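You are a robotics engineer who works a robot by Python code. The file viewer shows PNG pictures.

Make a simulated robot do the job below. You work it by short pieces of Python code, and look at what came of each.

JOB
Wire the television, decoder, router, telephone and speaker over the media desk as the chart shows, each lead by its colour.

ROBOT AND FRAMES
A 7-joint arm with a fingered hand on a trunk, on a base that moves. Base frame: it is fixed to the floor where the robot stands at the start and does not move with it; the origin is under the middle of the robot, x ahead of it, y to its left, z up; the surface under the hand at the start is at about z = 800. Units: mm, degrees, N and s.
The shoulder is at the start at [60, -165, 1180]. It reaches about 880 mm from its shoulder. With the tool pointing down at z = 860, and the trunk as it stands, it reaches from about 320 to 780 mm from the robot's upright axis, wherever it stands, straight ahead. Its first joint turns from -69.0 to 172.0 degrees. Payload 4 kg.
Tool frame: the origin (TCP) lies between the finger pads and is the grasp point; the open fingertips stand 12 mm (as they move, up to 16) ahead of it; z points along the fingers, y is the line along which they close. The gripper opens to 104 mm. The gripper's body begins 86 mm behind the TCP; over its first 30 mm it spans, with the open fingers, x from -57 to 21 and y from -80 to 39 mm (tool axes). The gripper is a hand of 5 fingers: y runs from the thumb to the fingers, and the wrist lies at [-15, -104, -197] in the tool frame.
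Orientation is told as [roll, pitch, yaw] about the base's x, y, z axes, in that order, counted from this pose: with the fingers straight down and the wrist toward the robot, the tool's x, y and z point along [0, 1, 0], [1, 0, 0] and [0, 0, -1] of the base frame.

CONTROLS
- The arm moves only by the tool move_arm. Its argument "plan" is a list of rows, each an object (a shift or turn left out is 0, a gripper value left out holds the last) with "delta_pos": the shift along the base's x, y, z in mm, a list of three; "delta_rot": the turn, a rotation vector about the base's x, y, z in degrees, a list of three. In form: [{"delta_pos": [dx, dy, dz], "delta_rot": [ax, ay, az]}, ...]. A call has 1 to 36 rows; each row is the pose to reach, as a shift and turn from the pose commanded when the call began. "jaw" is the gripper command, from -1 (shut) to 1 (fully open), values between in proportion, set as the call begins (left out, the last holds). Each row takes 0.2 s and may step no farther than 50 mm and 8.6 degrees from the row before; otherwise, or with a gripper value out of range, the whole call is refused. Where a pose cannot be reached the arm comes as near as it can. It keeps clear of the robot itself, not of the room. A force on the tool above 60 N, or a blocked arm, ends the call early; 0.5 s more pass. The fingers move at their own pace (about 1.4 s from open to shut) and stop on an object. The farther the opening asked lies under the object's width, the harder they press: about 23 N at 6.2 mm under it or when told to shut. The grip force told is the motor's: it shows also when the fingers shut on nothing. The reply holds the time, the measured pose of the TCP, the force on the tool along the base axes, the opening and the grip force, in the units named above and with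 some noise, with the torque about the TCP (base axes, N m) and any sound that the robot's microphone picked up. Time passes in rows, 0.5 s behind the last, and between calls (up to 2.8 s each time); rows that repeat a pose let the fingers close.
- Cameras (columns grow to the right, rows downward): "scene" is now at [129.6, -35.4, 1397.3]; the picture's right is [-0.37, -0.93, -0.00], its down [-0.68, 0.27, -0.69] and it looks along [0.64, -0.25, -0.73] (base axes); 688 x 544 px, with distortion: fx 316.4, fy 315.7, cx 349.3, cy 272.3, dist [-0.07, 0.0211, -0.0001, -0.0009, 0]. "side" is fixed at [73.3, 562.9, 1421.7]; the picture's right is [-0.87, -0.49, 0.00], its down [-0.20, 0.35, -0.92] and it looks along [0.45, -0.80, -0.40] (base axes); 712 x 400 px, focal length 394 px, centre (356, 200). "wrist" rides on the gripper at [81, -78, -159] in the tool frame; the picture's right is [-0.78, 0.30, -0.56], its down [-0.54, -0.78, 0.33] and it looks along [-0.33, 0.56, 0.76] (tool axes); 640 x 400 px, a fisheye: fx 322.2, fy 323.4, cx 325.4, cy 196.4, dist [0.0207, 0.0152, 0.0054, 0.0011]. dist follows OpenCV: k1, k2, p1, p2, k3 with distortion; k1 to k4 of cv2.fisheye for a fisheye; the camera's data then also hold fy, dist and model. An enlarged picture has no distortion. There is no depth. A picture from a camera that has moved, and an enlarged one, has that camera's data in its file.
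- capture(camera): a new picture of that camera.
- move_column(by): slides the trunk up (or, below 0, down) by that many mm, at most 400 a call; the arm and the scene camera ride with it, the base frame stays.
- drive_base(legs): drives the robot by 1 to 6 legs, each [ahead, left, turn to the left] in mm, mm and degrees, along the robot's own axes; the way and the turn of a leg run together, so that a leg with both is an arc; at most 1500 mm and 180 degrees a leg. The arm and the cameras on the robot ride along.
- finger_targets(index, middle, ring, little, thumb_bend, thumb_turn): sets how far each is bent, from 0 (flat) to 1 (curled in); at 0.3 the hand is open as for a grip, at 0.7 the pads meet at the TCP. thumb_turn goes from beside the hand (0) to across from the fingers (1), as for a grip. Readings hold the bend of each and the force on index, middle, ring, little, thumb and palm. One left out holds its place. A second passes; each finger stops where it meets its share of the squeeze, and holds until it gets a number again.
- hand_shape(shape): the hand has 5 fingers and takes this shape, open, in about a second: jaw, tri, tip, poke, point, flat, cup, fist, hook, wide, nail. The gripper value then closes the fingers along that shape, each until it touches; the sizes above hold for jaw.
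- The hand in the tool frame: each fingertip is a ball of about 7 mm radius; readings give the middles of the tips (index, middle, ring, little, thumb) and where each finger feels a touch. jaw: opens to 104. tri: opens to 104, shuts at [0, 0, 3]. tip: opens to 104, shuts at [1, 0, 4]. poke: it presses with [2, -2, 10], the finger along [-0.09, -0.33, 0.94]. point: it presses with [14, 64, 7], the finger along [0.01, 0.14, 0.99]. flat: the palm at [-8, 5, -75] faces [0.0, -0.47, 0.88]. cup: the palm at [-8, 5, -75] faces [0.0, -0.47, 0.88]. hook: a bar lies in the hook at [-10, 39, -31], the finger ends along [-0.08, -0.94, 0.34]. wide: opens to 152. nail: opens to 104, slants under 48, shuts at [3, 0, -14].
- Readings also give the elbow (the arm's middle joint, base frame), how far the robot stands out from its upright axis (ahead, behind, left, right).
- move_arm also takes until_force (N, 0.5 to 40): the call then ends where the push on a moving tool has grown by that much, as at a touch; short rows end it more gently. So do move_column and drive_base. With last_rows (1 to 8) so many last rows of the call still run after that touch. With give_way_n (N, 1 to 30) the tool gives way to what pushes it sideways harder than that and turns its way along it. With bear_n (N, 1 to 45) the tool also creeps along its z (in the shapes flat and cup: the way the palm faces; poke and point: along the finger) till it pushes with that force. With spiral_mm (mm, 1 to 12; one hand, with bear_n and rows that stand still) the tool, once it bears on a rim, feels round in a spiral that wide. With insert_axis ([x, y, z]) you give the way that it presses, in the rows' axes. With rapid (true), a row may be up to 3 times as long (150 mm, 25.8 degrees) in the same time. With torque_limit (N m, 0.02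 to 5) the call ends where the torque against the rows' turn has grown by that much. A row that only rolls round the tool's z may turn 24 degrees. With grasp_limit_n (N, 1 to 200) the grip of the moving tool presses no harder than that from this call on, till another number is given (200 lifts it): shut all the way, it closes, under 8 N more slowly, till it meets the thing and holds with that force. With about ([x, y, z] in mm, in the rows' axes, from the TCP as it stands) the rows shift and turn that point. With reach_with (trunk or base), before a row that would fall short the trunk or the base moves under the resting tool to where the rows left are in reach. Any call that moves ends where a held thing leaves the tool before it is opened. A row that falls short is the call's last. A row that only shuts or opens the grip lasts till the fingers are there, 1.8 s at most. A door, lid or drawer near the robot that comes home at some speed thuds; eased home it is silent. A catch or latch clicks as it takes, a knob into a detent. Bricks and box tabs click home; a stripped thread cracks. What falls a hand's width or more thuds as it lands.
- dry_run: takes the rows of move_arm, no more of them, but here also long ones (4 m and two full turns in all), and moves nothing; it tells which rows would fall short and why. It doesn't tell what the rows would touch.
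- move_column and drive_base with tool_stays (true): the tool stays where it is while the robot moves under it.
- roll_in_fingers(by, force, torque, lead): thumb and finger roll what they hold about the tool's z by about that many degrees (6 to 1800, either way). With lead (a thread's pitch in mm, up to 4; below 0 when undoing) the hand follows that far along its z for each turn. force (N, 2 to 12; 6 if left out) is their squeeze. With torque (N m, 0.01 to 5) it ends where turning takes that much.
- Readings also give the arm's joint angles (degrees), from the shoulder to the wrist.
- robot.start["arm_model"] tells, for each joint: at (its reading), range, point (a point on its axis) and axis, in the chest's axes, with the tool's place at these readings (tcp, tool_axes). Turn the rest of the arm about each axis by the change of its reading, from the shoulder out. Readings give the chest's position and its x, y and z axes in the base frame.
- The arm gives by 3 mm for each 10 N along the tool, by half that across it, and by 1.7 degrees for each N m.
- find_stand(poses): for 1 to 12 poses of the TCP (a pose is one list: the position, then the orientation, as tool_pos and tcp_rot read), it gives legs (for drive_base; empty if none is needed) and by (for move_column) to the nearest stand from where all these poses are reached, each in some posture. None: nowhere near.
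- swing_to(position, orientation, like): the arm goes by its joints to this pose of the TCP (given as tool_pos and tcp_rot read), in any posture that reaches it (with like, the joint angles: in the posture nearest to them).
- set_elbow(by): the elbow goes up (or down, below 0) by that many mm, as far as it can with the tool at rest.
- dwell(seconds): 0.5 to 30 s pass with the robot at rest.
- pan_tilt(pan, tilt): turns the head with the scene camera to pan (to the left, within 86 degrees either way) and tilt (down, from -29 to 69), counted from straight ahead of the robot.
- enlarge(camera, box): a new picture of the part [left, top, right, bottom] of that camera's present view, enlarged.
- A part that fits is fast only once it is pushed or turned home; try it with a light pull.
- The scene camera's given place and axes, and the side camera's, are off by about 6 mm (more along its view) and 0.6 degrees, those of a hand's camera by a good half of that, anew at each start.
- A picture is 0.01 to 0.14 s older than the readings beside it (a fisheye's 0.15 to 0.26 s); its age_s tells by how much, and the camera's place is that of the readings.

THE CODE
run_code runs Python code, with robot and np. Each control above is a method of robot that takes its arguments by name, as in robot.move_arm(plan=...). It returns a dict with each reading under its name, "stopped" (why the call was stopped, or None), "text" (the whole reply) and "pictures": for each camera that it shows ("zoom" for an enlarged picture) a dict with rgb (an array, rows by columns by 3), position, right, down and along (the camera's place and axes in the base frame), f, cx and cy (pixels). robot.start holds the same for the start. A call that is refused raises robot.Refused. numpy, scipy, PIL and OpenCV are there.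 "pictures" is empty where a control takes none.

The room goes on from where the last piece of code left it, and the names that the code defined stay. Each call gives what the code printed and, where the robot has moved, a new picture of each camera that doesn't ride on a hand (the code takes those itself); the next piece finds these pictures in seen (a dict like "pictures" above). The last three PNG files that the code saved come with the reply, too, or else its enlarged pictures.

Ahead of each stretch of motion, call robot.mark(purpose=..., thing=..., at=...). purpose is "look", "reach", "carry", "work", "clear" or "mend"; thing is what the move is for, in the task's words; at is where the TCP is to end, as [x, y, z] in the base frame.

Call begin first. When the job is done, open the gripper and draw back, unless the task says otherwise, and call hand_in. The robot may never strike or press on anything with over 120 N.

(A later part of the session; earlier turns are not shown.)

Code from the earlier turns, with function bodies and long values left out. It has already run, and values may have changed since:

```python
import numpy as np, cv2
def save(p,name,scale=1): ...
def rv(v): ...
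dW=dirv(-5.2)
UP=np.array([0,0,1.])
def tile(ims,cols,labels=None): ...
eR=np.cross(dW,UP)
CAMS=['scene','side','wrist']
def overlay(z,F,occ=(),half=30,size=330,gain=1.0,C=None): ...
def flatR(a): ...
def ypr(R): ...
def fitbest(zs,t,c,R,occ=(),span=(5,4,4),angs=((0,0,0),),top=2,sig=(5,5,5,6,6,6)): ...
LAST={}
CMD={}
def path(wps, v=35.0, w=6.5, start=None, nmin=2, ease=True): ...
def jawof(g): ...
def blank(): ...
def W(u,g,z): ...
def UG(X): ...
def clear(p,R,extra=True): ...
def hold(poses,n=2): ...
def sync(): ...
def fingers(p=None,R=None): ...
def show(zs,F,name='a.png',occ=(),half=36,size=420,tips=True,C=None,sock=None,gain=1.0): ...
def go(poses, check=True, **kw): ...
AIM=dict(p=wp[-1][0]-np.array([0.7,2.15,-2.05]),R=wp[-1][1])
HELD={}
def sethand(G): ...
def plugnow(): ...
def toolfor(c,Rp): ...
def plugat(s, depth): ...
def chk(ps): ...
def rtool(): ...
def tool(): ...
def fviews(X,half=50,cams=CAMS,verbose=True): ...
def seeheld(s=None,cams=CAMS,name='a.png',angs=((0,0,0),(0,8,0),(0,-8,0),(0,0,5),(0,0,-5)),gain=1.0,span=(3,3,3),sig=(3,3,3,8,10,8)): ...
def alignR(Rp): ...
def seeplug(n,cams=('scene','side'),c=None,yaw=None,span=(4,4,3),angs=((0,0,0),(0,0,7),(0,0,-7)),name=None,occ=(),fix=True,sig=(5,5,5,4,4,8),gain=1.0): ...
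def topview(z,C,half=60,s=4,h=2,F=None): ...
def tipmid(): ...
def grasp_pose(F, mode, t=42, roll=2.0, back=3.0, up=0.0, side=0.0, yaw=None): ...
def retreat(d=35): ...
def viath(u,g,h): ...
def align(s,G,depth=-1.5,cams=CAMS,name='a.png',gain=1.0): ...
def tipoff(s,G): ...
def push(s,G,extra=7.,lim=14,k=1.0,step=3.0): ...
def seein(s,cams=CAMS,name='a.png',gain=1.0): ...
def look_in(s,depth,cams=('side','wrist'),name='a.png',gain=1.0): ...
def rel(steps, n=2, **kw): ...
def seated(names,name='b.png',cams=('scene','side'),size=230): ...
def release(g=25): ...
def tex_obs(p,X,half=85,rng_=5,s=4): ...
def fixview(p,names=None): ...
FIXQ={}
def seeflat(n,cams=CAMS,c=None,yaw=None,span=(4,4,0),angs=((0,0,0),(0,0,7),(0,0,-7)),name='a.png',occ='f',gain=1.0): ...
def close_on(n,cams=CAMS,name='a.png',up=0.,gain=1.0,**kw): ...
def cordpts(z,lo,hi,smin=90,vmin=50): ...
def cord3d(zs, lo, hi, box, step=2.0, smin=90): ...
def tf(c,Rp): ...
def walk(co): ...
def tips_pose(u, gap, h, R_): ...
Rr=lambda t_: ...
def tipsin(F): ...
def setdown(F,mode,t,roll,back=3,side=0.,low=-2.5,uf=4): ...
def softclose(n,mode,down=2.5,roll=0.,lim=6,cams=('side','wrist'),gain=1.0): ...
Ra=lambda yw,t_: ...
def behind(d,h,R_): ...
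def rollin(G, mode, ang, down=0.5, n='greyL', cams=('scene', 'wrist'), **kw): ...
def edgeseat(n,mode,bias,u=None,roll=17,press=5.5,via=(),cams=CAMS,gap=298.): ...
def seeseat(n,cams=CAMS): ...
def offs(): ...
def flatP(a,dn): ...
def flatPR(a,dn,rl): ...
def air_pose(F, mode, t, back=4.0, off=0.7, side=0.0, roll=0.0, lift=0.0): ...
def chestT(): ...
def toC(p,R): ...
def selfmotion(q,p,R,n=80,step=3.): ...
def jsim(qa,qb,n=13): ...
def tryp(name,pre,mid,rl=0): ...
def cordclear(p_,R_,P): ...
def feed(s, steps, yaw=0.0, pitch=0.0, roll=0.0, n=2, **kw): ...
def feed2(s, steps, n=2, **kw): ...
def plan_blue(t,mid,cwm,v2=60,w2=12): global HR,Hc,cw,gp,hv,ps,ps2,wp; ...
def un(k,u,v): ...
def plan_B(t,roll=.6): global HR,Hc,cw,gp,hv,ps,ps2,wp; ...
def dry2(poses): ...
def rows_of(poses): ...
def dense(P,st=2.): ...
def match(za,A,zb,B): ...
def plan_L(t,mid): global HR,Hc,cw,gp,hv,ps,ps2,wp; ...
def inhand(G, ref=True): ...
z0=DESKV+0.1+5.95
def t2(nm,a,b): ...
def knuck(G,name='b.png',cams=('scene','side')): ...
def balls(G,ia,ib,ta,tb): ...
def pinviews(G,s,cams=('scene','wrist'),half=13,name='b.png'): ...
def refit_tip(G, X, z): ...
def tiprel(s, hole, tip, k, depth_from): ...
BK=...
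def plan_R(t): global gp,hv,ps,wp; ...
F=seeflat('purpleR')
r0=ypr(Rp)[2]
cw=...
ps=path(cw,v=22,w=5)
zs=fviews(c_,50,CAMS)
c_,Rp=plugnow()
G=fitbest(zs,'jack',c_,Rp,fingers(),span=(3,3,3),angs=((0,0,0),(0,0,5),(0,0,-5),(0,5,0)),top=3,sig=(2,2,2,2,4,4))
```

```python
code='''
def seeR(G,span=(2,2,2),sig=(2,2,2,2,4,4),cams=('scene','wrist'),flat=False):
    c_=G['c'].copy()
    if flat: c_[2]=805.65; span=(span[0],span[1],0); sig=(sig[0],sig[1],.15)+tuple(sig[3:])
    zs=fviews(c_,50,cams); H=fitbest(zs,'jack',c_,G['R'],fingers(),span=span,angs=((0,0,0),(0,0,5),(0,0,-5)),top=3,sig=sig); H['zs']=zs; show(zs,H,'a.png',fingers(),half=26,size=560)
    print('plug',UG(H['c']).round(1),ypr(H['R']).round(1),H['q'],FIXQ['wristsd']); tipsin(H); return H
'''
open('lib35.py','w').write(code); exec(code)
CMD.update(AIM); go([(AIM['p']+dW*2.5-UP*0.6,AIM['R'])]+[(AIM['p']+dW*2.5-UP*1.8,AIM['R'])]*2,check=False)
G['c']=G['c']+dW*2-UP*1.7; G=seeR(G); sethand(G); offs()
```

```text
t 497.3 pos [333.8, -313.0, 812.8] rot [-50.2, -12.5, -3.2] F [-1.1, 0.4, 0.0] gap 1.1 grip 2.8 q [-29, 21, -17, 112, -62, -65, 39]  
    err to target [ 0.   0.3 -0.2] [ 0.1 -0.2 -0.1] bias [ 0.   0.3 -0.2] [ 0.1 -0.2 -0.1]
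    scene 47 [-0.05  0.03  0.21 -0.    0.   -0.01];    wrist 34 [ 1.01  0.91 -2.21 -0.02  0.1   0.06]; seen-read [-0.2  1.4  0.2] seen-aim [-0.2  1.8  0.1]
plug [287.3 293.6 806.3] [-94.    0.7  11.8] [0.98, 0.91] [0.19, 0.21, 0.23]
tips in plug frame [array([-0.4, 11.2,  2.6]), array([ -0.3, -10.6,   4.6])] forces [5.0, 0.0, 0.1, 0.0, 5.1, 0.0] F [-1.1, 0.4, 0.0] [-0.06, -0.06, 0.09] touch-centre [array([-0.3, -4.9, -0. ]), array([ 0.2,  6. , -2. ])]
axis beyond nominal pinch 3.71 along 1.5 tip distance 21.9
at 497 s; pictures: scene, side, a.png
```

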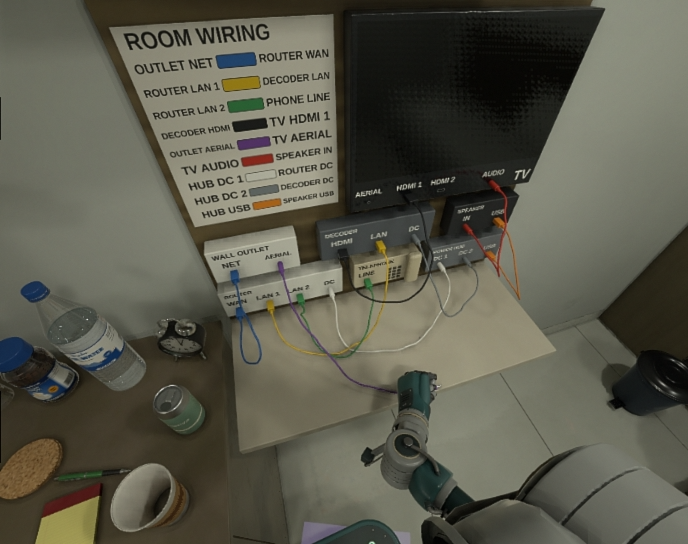

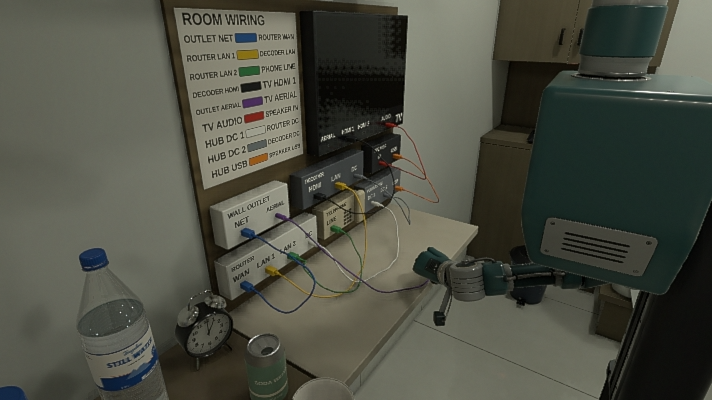

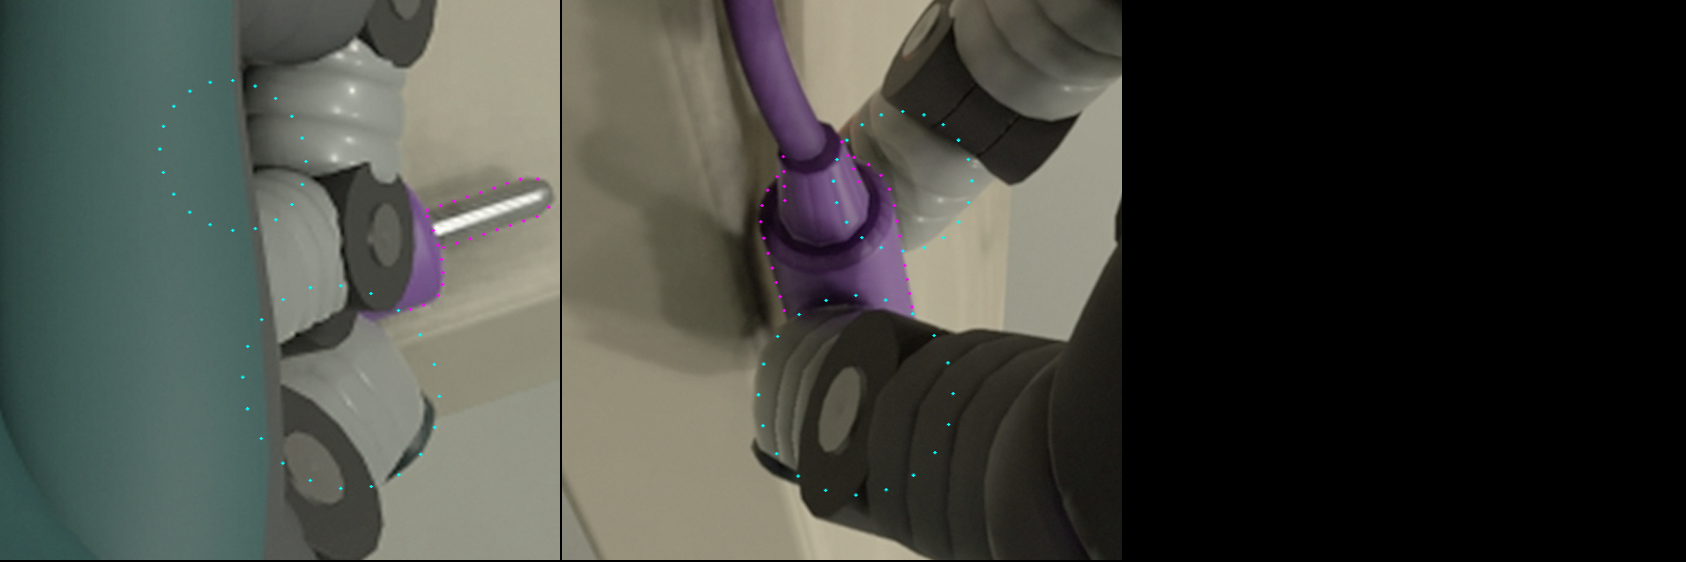

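```python
CMD.update(AIM); go([(AIM['p']-dW*0.8-UP*0.7,AIM['R'])]*2,check=False)
G['c']=G['c']-dW*1.8-UP*.7; G=seeR(G); sethand(G); offs()
if 294.3<UG(G['c'])[1]<296.9 or UG(G['c'])[1]<=294.3:
    go([(AIM['p'],AIM['R']),(AIM['p']-UP*1.0,AIM['R'])]+[(AIM['p']-UP*(2.0+max(0,G['c'][2]-805.7)),AIM['R'])]*2,jaw=jawof(17),check=False)
    G=seeR(G,flat=True); print(LAST['fingertips'][0],LAST['fingertips'][4])
```

```text
t 498.0 pos [333.9, -314.1, 810.6] rot [-50.2, -12.5, -3.2] F [0.6, 0.4, 0.9] gap 1.1 grip 2.7 q [-29, 21, -17, 112, -62, -65, 39]  
    err to target [ 0.9 -0.8 -1.7] [ 0.1 -0.2 -0.1] bias [ 0.9 -0.8 -1.7] [ 0.1 -0.2 -0.1]
    scene 47 [-0.08  0.05  0.07 -0.    0.01 -0.01];    wrist 33 [-0.16 -1.01 -0.86  0.07  0.11 -0.11]; seen-read [-0.2  1.9  1.7] seen-aim [0.8 1.1 0. ]
plug [287.7 293.2 805.9] [-92.4  -0.6  11.8] [0.61, 0.79] [0.19, 0.21, 0.24]
tips in plug frame [array([-0.1, 11. ,  2.4]), array([ -1.4, -11.8,   4.6])] forces [5.4, 0.0, 0.0, 0.1, 5.1, 0.0] F [0.6, 0.4, 0.9] [-0.06, -0.06, 0.09] touch-centre [array([-1. , -5.3, -0.1]), array([ 1.5,  6.2, -1.8])]
axis beyond nominal pinch 3.50 along 1.5 tip distance 23.0
t 500.0 pos [332.6, -313.2, 808.8] rot [-50.2, -12.5, -3.2] F [0.0, 0.2, -0.1] gap 16.9 grip 0.0 q [-29, 21, -17, 112, -62, -65, 40]  
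    err to target [-0.4  0.1 -1.3] [ 0.1 -0.2 -0.1] bias [-0.4  0.1 -1.3] [ 0.1 -0.2 -0.1]
    scene 47 [-0.07  0.04  0.11 -0.    0.01 -0.01];    wrist 29 [ 1.45 -0.75 -3.08  0.04  0.14  0.1 ]; seen-read [0.1 1.3 0.6] seen-aim [-0.2  1.4 -0.7]
plug [285.6 293.1 805.6] [-97.4  -2.   11.7] [0.13, 0.86] [0.2, 0.23, 0.25]
tips in plug frame [array([-1.7, 14.6,  1.3]), array([  1.9, -16.1,   1. ])] forces [0.0, 0.0, 0.1, 0.1, 0.1, 0.0] F [0.0, 0.2, -0.1] [-0.06, -0.06, 0.09] touch-centre [array([  2.1, -10.5,  -1.3]), array([ 0.7,  9. , -0.5])]
[1.0, 14.8, 3.3] [0.2, -16.1, 4.0]
at 500 s; pictures: scene, side, a.png
```

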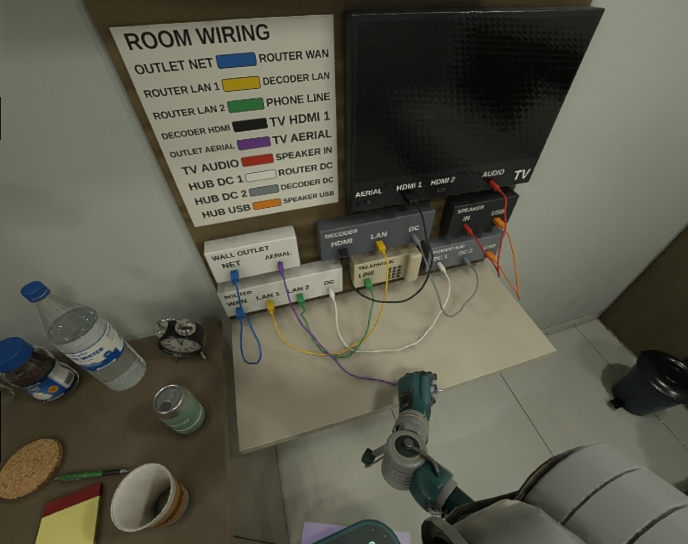

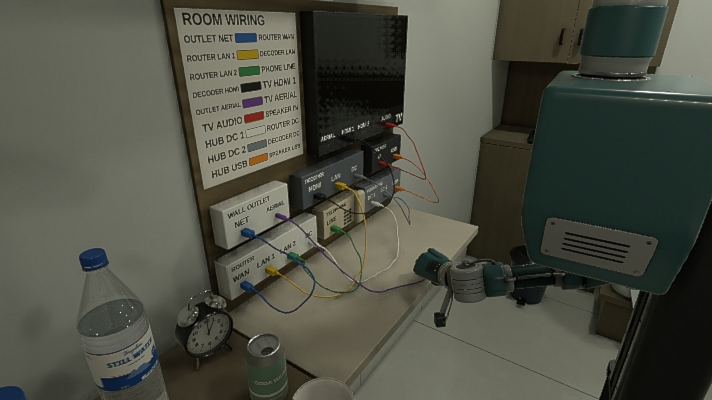

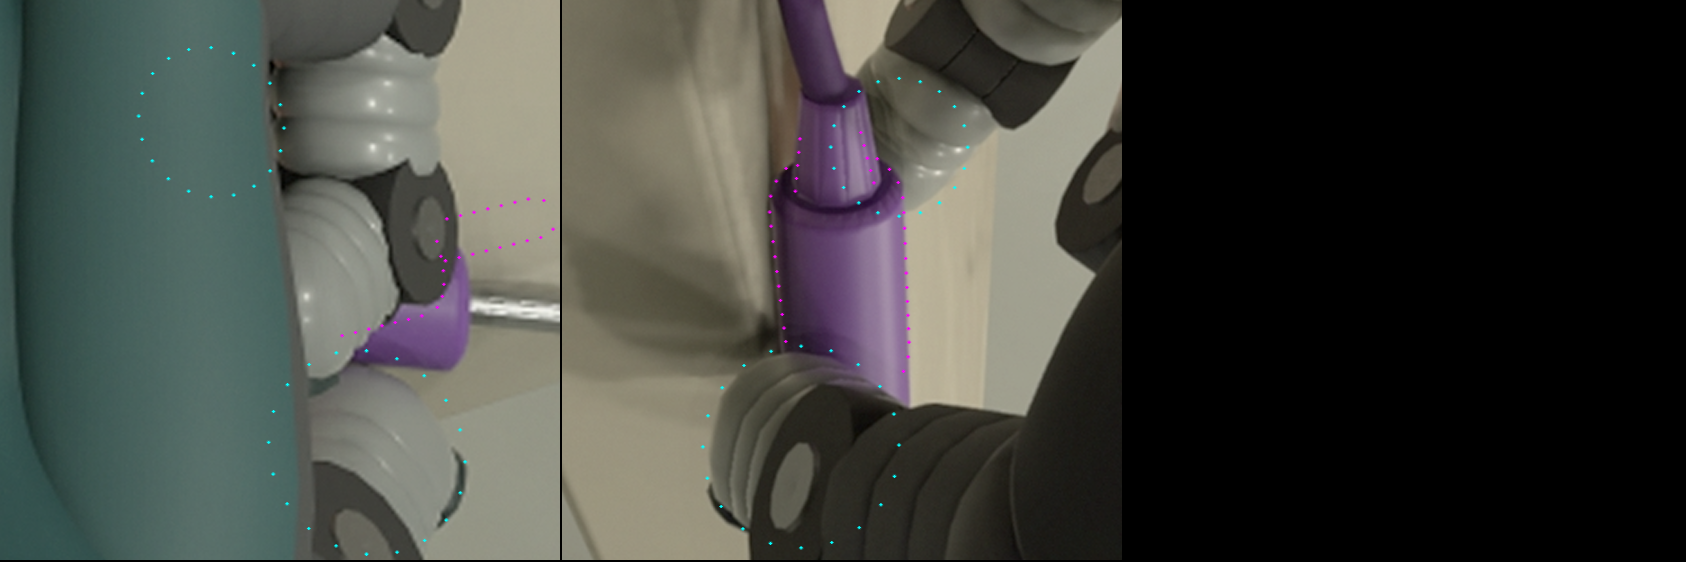

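```python
zs=fviews(G['c'],50,('scene','wrist'))
H=fitbest(zs,'jack',W(287,294.5,805.65),flatR(-115),fingers(),span=(3,3,0),angs=((0,0,0),(0,0,5),(0,0,-5)),top=3,sig=(3,3,.2,1,2,5)); show(zs,H,'a.png',fingers(),half=32,size=560)
print(UG(H['c']).round(1),ypr(H['R']).round(1),H['q']); tipsin(H); p_,R_=tool(); print([UG(p_+R_@np.array(LAST['fingertips'][k])).round(1) for k in (0,4)])
```

```text
scene 47 [-0.07  0.04  0.11 -0.    0.01 -0.01];    wrist 29 [ 1.45 -0.75 -3.08  0.04  0.14  0.1 ]; seen-read [0.1 1.3 0.6] seen-aim [-0.2  1.4 -0.7]
[287.4 294.5 805.6] [-116.7   -1.1    0. ] [0.91, 0.79]
tips in plug frame [array([-8.4, 13.4,  4.1]), array([  4.8, -13.8,  -2.3])] forces [0.0, 0.0, 0.1, 0.1, 0.1, 0.0] F [0.0, 0.2, -0.1] [-0.06, -0.06, 0.09] touch-centre [array([ 5.3, -8.8, -3.4]), array([-2.3,  8.6,  1.3])]
[array([284.7, 279. , 809.9]), array([286.7, 309.1, 803.3])]
at 500 s; pictures: a.png
```

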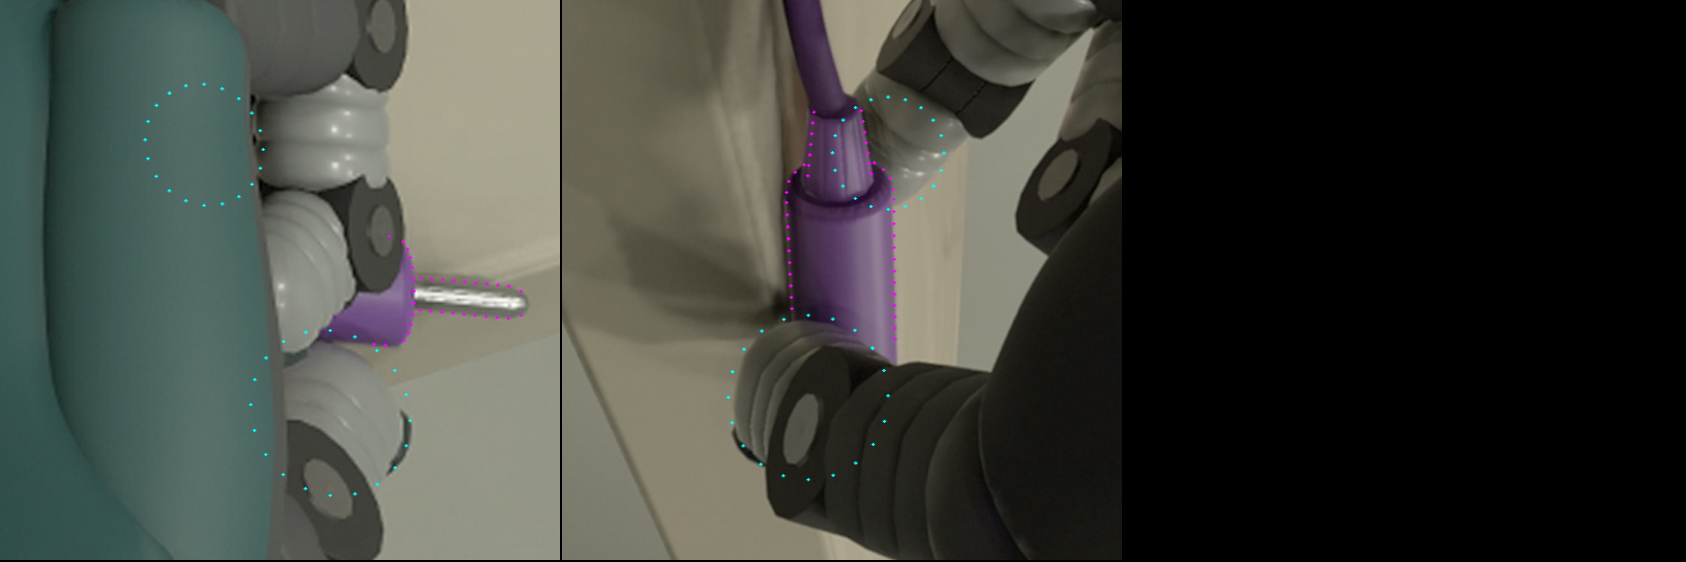

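```python
CMD.update(AIM); piv=AIM['p']+AIM['R']@np.array([0.6,-0.7,3.7]); sh=-H['R'][:,0]*0.7-H['R'][:,1]*0.6+UP*0.5
ps=[]
for k in (0.35,0.7,1.0):
    Q=rv(UP*-19*k); ps.append((piv+Q@(AIM['p']-piv)+sh*k,Q@AIM['R']))
go(hold(ps,1))
zs=fviews(H['c'],50,('scene','wrist'))
H=fitbest(zs,'jack',H['c'],H['R'],fingers(),span=(3,3,0),angs=((0,0,0),(0,0,-6),(0,0,-12)),top=3,sig=(3,3,.2,1,2,5)); show(zs,H,'a.png',fingers(),half=32,size=560)
print(UG(H['c']).round(1),ypr(H['R']).round(1),H['q'],FIXQ['wristsd']); tipsin(H); p_,R_=tool(); print([UG(p_+R_@np.array(LAST['fingertips'][k])).round(1) for k in (0,4)])
```

```text
t 501.0 pos [334.8, -312.4, 808.7] rot [-49.8, -12.4, -22.2] F [0.1, -0.7, 0.6] gap 16.9 grip 0.0 q [-20, 12, -16, 107, -64, -80, 39]  
    err to target [ 1.3  0.2 -1.9] [ 0.4 -0.3 -0. ] bias [ 1.3  0.2 -1.9] [ 0.4 -0.3 -0. ]
    scene 47 [-0.06  0.12  0.16 -0.01 -0.   -0.01];    wrist 0 [0. 0. 0. 0. 0. 0.]; seen-read [-2.3 -0.4 -0.8] seen-aim [-1.  -0.2 -2.8]
[287.5 294.6 805.6] [-116.5   -1.3    0. ] [0.99, 0.4] [0.2, 0.23, 0.25]
tips in plug frame [array([-2.5, 14.3,  2.5]), array([  1. , -15.7,  -3.9])] forces [0.0, 0.0, 0.0, 0.0, 0.1, 0.1] F [0.1, -0.7, 0.6] [-0.06, -0.06, 0.09] touch-centre [array([  2.1, -10.1,  -3.4]), array([0.7, 8.9, 1.3])]
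[array([290.5, 280.4, 808.3]), array([282.5, 309.6, 801.7])]
at 501 s; pictures: scene, side, a.png
```

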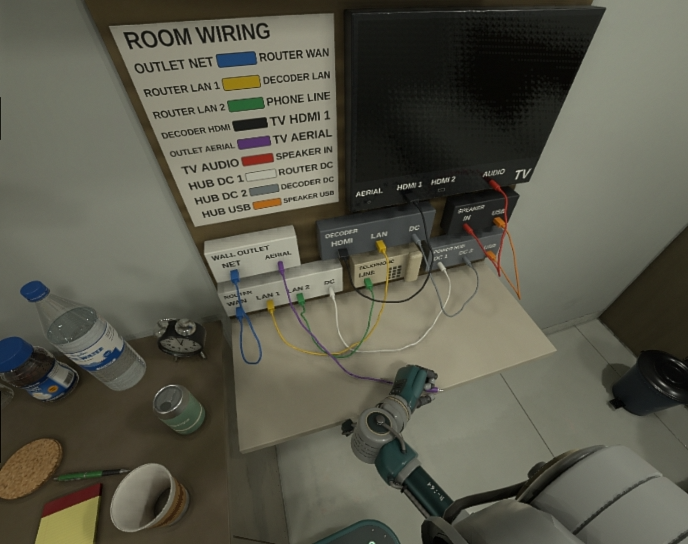

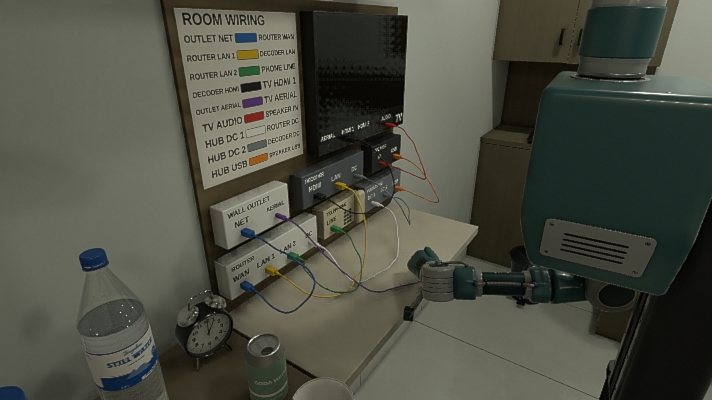

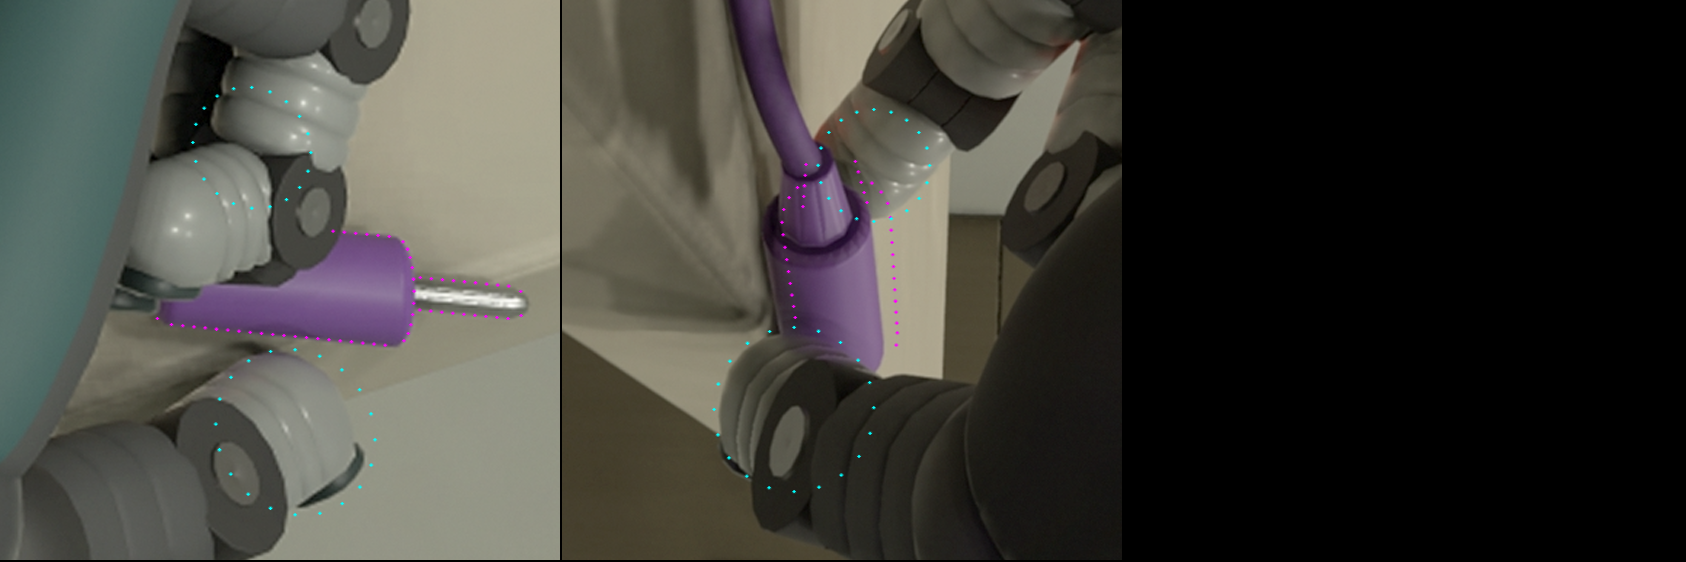

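```python
z,H2=inhand(H); o=tipsin(H); line=(o[0][2]*-o[1][1]+o[1][2]*o[0][1])/(o[0][1]-o[1][1]); print('line',line)
dz=float(np.clip(1.6-line,-0.8,0.8)); CMD.update(AIM)
go([(AIM['p']+UP*dz,AIM['R'])]*5,jaw=-1,grasp_limit_n=7,check=False); print(LAST['finger forces'],LAST['fingertips'][0],LAST['fingertips'][4])
zs=fviews(H['c'],50,('scene',)); G=fitbest(zs,'jack',H['c'],H['R'],fingers(),span=(3,3,0),angs=((0,0,0),(0,0,4),(0,0,-4)),top=3,sig=(3,3,.15,1,1,5)); print(UG(G['c']).round(1),ypr(G['R']).round(1),G['q'])
z,H2=inhand(G); save(tile([overlay(zs[0],G,fingers(),30,560),overlay(z,H2,fingers(),30,560)],2),'a.png')
```

```text
wrist q [0.78] tool shift [ 0.99 -1.21  1.81] along view 1.05
seen-aim [ 2.2 -0.5 -0.1]
tips in plug frame [array([-3.7, 17.3,  5.2]), array([ -0.3, -12.7,  -1.2])] forces [0.0, 0.0, 0.0, 0.0, 0.1, 0.1] F [0.1, -0.7, 0.6] [-0.06, -0.06, 0.09] touch-centre [array([  2.1, -10.1,  -3.4]), array([0.7, 8.9, 1.3])]
axis beyond nominal pinch 1.55 along 1.7 tip distance 30.9
tips in plug frame [array([-3.7, 17.3,  5.2]), array([ -0.3, -12.7,  -1.2])] forces [0.0, 0.0, 0.0, 0.0, 0.1, 0.1] F [0.1, -0.7, 0.6] [-0.06, -0.06, 0.09] touch-centre [array([  2.1, -10.1,  -3.4]), array([0.7, 8.9, 1.3])]
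line 1.509333333333333
t 502.7 pos [335.3, -312.3, 808.8] rot [-49.8, -12.4, -22.1] F [-0.1, 0.7, 0.5] gap 8.6 grip 7.0 q [-20, 12, -16, 107, -64, -80, 39]  
    err to target [ 1.8  0.3 -1.9] [ 0.4 -0.3  0.1] bias [ 1.8  0.3 -1.9] [ 0.4 -0.3  0.1]
[5.7, 0.0, 0.1, 0.1, 5.8, 0.1] [0.5, 9.1, 3.8] [-0.7, -13.4, 3.0]
    scene 47 [ 0.01  0.04  0.13 -0.    0.   -0.01]; seen-read [0. 0. 0.] seen-aim [ 1.8  0.3 -1.9]
[286.5 294.9 805.7] [-1.132e+02 -1.400e+00  1.000e-01] [0.93]
wrist q [0.9] tool shift [0.47 2.06 1.79] along view -2.22
seen-aim [ 2.3  1.2 -0.3]
tips in plug frame [array([-2.7, 12. ,  3.9]), array([ -2.1, -10.3,   0.5])] forces [5.7, 0.0, 0.1, 0.1, 5.8, 0.1] F [-0.1, 0.7, 0.5] [-0.2, -0.46, 0.32] touch-centre [array([-0.7, -4.4, -1.1]), array([-0.5,  5.1,  0.4])]
axis beyond nominal pinch 1.36 along 2.3 tip distance 22.5
at 503 s; pictures: scene, side, a.png
```

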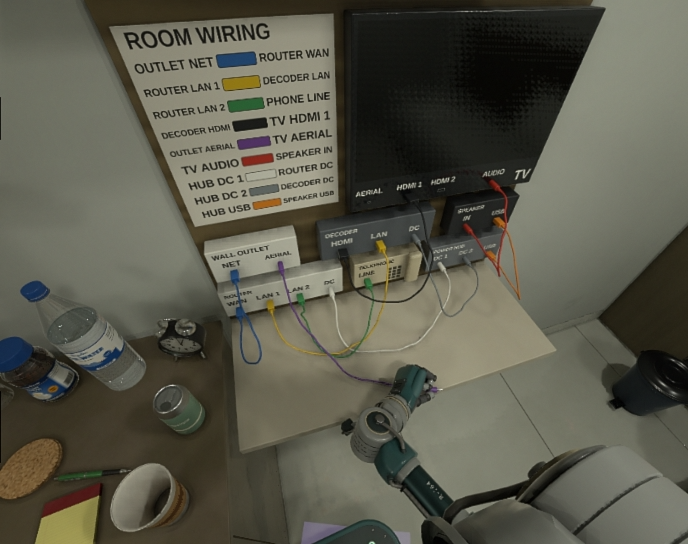

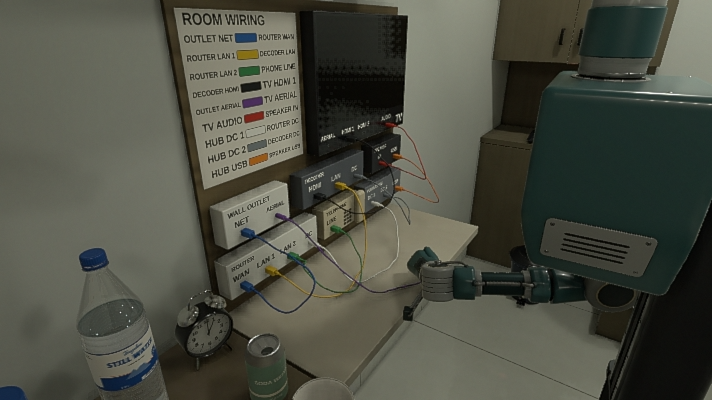

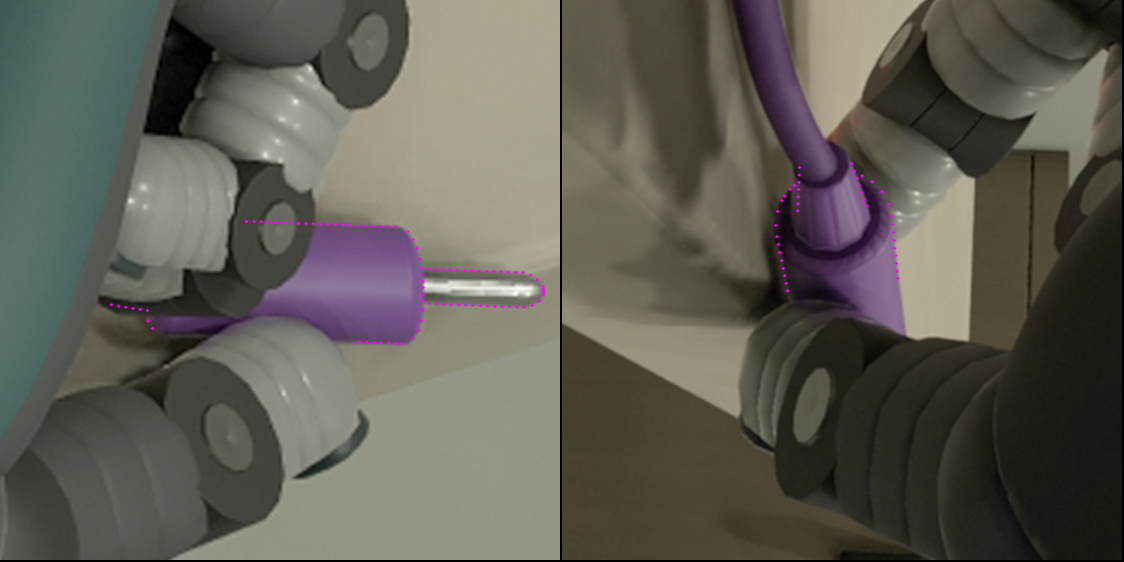

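```python
c_,Rp=plugnow(); RS=flatPR(-4.75,0,-11)
cw=[toolfor(c_+UP*11+dW*2,Rp),toolfor(W(278,270,875),flatPR(-97,0,-5)),toolfor(W(248,215,1065),flatPR(-48,0,-10)),toolfor(W(227,95,1137),flatPR(-11,0,-11)),toolfor(plugat('TAER',-10),RS)]
sync(); ps=path(cw,v=32,w=7); chk(ps); cb=min(cordclear(a_,b_,BK)[0] for a_,b_ in ps); d_=dry2(ps+[(ps[-1][0]+dW*25,rv(UP*5)@ps[-1][1])]); print(cb,d_)
if d_=='OK':
    robot.mark(purpose='carry',thing='purple lead, plug to TV AERIAL',at=cw[-1][0].round().tolist())
    r=go(hold(ps,2)); print(LAST['finger forces']); G=seeheld('TAER',angs=((0,0,0),(0,8,0),(0,-8,0),(0,0,6),(0,0,-6)),gain=1.2); sethand(G); offs(); tipsin(G)
else: blank()
```

```text
rows 19 min clearance (43.0, 'tv') desk 18.6
23.4 would fall short: row 8, 9, 10, 11, 12, 13, 14, 15, 16 (row 8: joint 4 at its end (1 is at the shoulder); short by 11.0
at 503 s; pictures: scene, side, z.png
```

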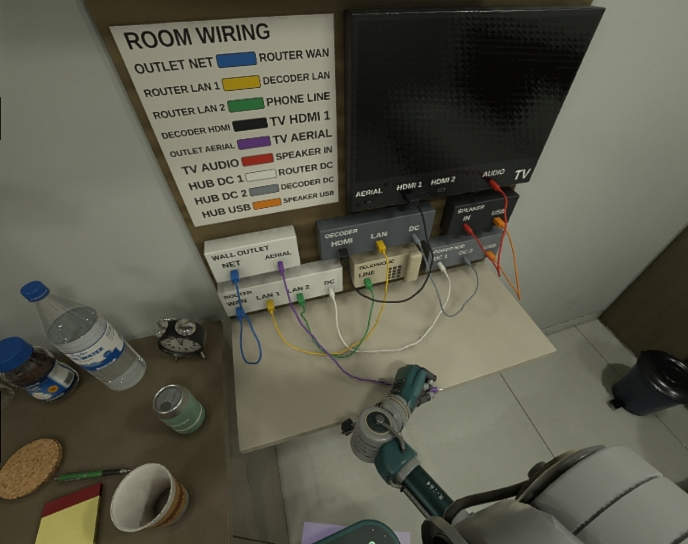

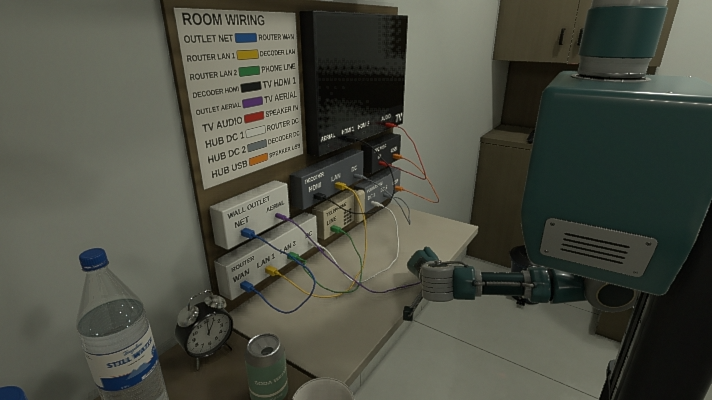

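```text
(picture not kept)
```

```python
SH=np.array([62,-162,1180.]); PU=np.array([[18,g,1014] for g in range(30,70,5)],float)
res=[]
for m1_,m2_,m3_ in (((235,235,880,-100),(175,190,1000,-90),(195,105,1120,-50)),((220,230,880,-102),(140,180,1000,-88),(180,100,1120,-48)),((200,225,880,-102),(120,170,1010,-85),(175,95,1125,-42)),((240,235,880,-104),(185,190,1010,-100),(200,105,1125,-62))):
    cw=[toolfor(c_+UP*11+dW*2,Rp)]+[toolfor(W(*m[:3]),flatPR(m[3],0,rl)) for m,rl in ((m1_,-5),(m2_,-11),(m3_,-11))]+[toolfor(plugat('TAER',-26)+UP*1-eR*2,flatPR(-12,0,-11)),toolfor(plugat('TAER',-10),RS)]
    ps=path(cw,v=32,w=7.2); d_=dry2(ps+[(ps[-1][0]+dW*25,rv(UP*5)@ps[-1][1])]); cb=min(cordclear(a_,b_,BK)[0] for a_,b_ in ps)
    pc=min(np.linalg.norm(BK-UG(a_+b_@(HELD['c']+HELD['R'][:,0]*k)),axis=1).min() for a_,b_ in ps for k in (0,28))
    print(len(ps),'wrist',round(min(np.linalg.norm(a_+b_@np.array([-15,-104,-197.])-SH) for a_,b_ in ps)),'black',cb,round(pc),min(clear(*p)[:2] for p in ps),d_); res.append((ps,cw))
blank()
```

```text
22 wrist 286 black 20.3 11 (43.0, 'tv') OK
23 wrist 294 black 33.6 29 (43.0, 'tv') OK
23 wrist 295 black 36.9 43 (43.0, 'tv') OK
24 wrist 310 black 6.9 18 (43.0, 'tv') OK
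at 503 s; pictures: scene, side, z.png
```

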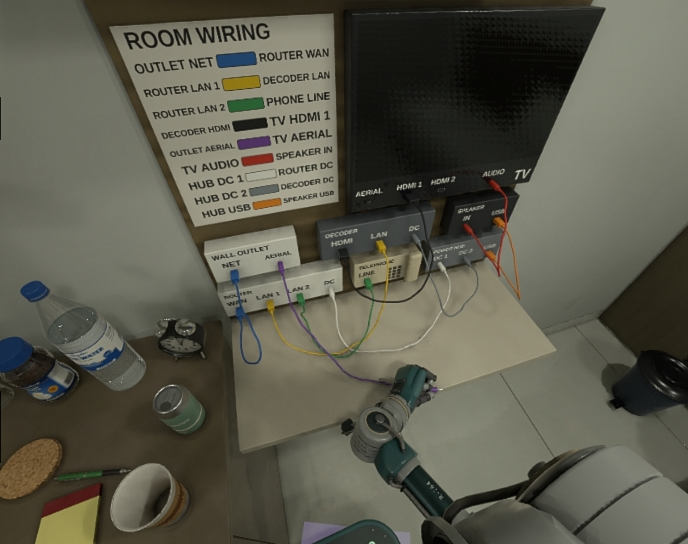

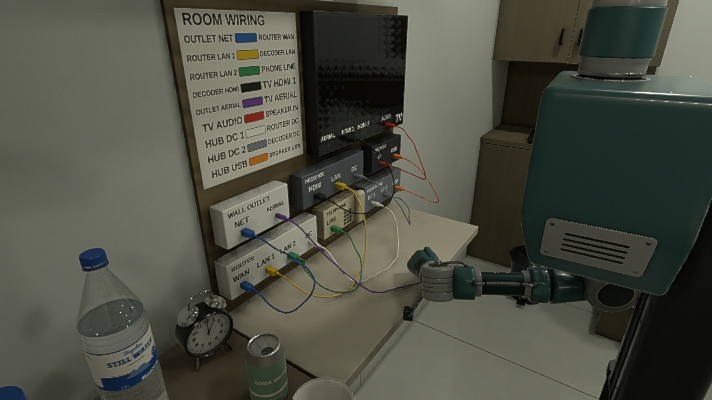

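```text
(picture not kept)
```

```python
ps,cw=res[1]
robot.mark(purpose='carry',thing='purple lead, plug to TV AERIAL',at=cw[-1][0].round().tolist())
r=go(hold(ps,2)); print(LAST['finger forces']); G=seeheld('TAER',angs=((0,0,0),(0,8,0),(0,-8,0),(0,0,6),(0,0,-6)),gain=1.2); sethand(G); offs(); tipsin(G); print(FIXQ)
```

```text
t 508.4 pos [586.1, -269.1, 1136.9] rot [-51.3, -1.8, 86.5] F [0.1, 0.3, -1.0] gap 8.7 grip 7.0 q [24, 39, 7, 107, 75, -78, -88]  
    err to target [-2.2 -1.  -1.5] [ 0.5 -0.4 -0.1] bias [ 0.2  0.2 -1.8] [ 0.7  0.1 -0.2]
[5.8, 0.0, 0.1, 0.0, 5.8, 0.0]
    scene 39 [ 0.04  0.1   0.14 -0.01 -0.    0.01];    side 45 [ 0.17 -0.05  0.28  0.01  0.01  0.  ];    wrist 44 [ 0.89 -0.06  0.67 -0.03  0.08  0.01]; seen-read [ 0.   1.9 -0.3] seen-aim [ 0.2  2.1 -2. ]
plug [ 219.1   41.7 1132.3] moved in hand [-1.6  1.9  0.1] [ 0.3 -4.4 -3.9] q [0.81, 0.93] sd [0.2  0.13 0.09 0.01 0.37 0.55]
tip to socket (right, gap, up) [-1.21 13.93  0.67] yaw,pitch,roll [-3.   5.5 -9.9]
axis beyond nominal pinch 1.69 along 0.7 tip distance 21.7
tips in plug frame [array([-1.5, 10. ,  3.8]), array([ -1.4, -11.2,  -0.9])] forces [5.8, 0.0, 0.1, 0.0, 5.8, 0.0] F [0.1, 0.3, -1.0] [0.03, 0.16, -0.19] touch-centre [array([-0.5, -4.1, -1.2]), array([0.2, 5.1, 1. ])]
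{'side': 0.16, 'sidesd': [0.04, 0.03, 0.16], 'wrist': 0.18, 'wristsd': [0.07, 0.1, 0.11], 'scene': 0.18, 'scenesd': [0.04, 0.05, 0.14]}
at 509 s; pictures: scene, side, a.png
```

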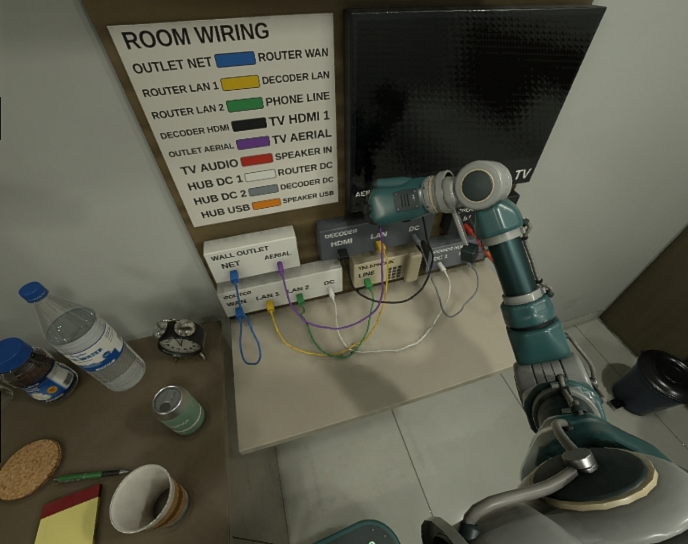

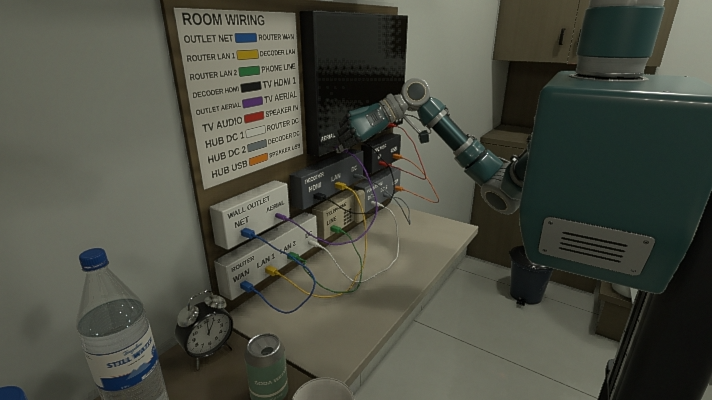

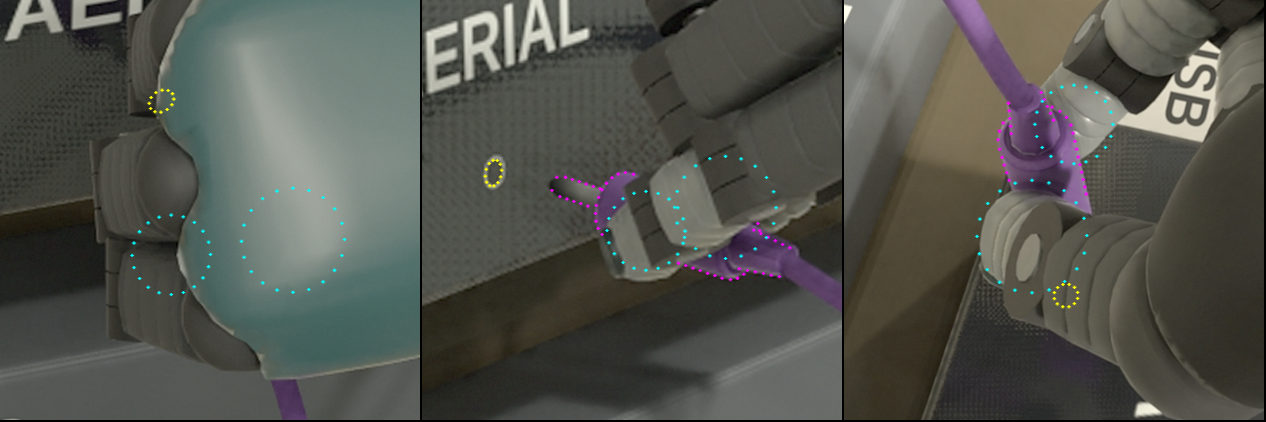

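```python
print(clear(*toolfor(plugat('TAER',14),alignR(G['R']))))
G=align('TAER',G,depth=-2.5,cams=('side','wrist'),gain=1.2); zn=pinviews(G,'TAER',cams=('side',),half=12)
```

```text
(14.7, 'tv', 337.8)
t 509.8 pos [597.8, -273.1, 1139.3] rot [-45.6, -2.1, 89.3] F [0.5, -0.2, 0.4] gap 8.7 grip 6.9 q [32, 40, 3, 100, 78, -83, -88]  
    err to target [ 0.3 -2.1  0.4] [-0.   0.3 -0.2] bias [ 0.5  0.  -1.7] [ 0.7  0.4 -0.2]
    side 44 [ 0.19 -0.03  0.22  0.01  0.    0.01];    wrist 43 [0.41 0.09 0.54 0.04 0.1  0.13]; seen-read [-0.5  2.2  0.4] seen-aim [-0.   2.2 -1.2]
plug [ 221.6   30.6 1135.2] moved in hand [0.  0.  0.1] [-0.  -0.1 -0.2] q [0.7, 0.84] sd [0.21 0.15 0.09 0.01 0.34 0.57]
tip to socket (right, gap, up) [-0.14  2.68  0.86] yaw,pitch,roll [ -0.   -0.1 -10. ]
side [[347.0, 315.0], [293.0, 325.0]]
at 510 s; pictures: scene, side, a.png, b.png
```

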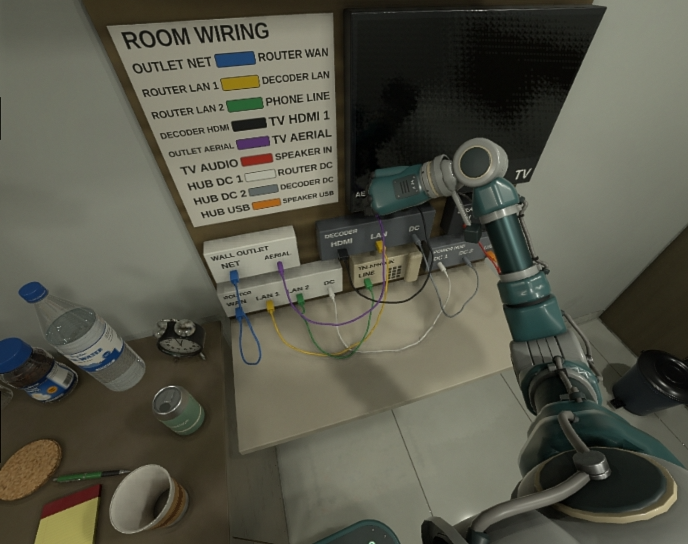

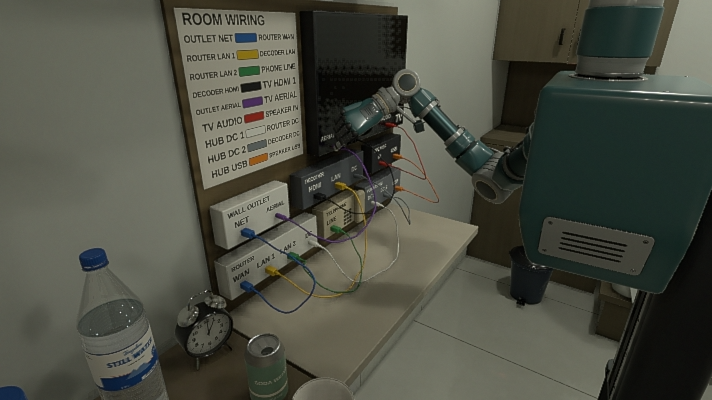

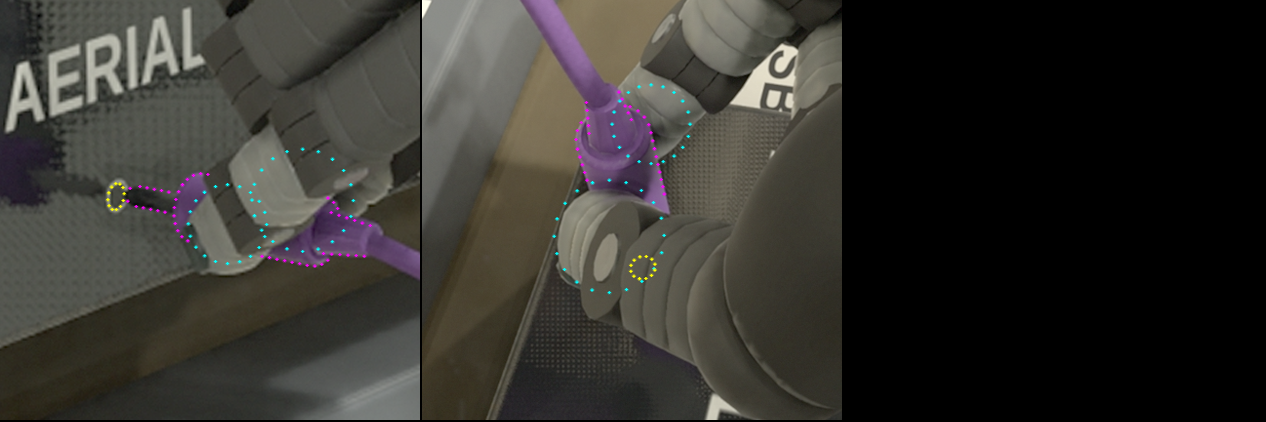

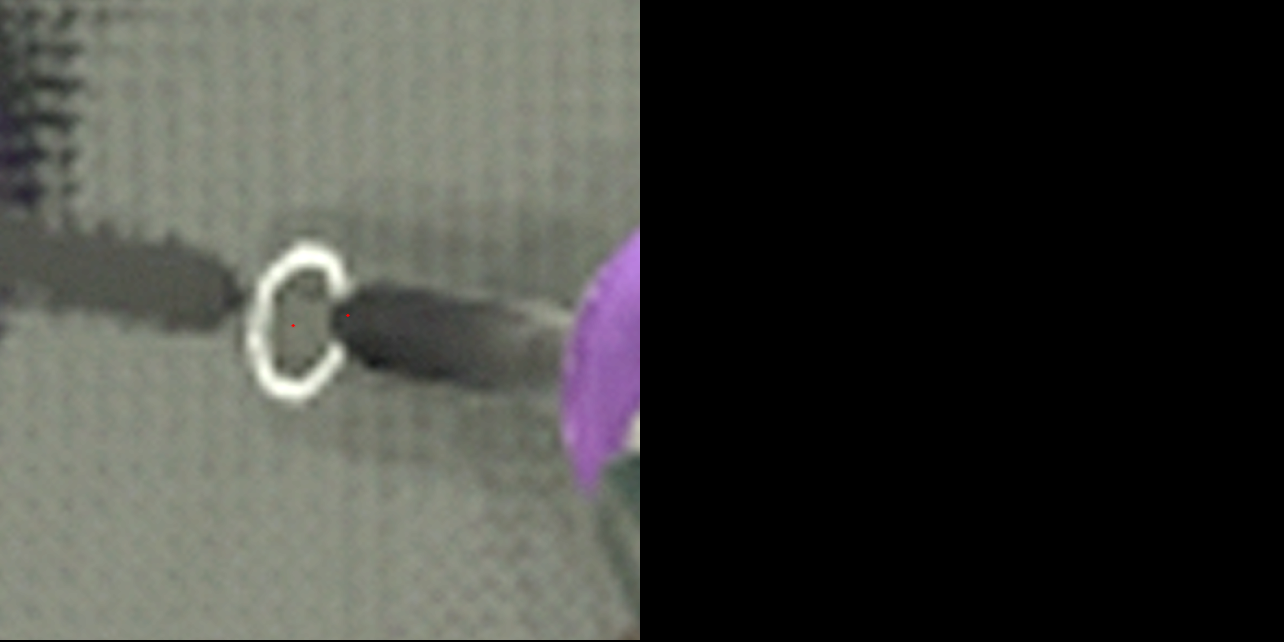

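```python
sethand(G)
r=feed2('TAER',[(0.5,.6,-.85),(1.8,.6,-.85),(3.5,.6,-.85),(6,.6,-.85),(8.5,.6,-.85)],n=1,until_force=4.5)
G=look_in('TAER',5,gain=1.2); zn=pinviews(G,'TAER',cams=('side',),half=14)
```

```text
t 511.6 pos [604.3, -273.5, 1137.7] rot [-45.6, -2.2, 89.4] F [-3.7, 0.5, -0.4] gap 8.6 grip 6.5 q [33, 40, 2, 98, 78, -83, -89]  
    err to target [-1.4  0.9 -2.4] [ 0.8  0.4 -0.1] bias [-1.4  0.9 -2.4] [ 0.8  0.4 -0.1]
F(in,right,up) [-3.7 -0.2 -0.4] [6.5, 0.0, 0.0, 0.0, 6.5, 0.0] [0.5, 9.1, 3.8] [0.7, -13.3, 2.1] T [-0.06, 0.03, 0.0]
    side 43 [ 0.2  -0.03  0.22  0.01  0.    0.01];    wrist 44 [-0.25 -0.27 -1.4  -0.05  0.07 -0.04]; seen-read [-0.2  0.7  0.6] seen-aim [-1.6  1.6 -1.8]
tip [-0.1 -4.5  0.5] ypr [ 2.1  1.3 -0. ] [0.67, 0.76] pinch [-1.7 -0.9  1.6]
side [[279.0, 306.0], [361.0, 334.0]]
at 512 s; pictures: scene, side, a.png, b.png
```

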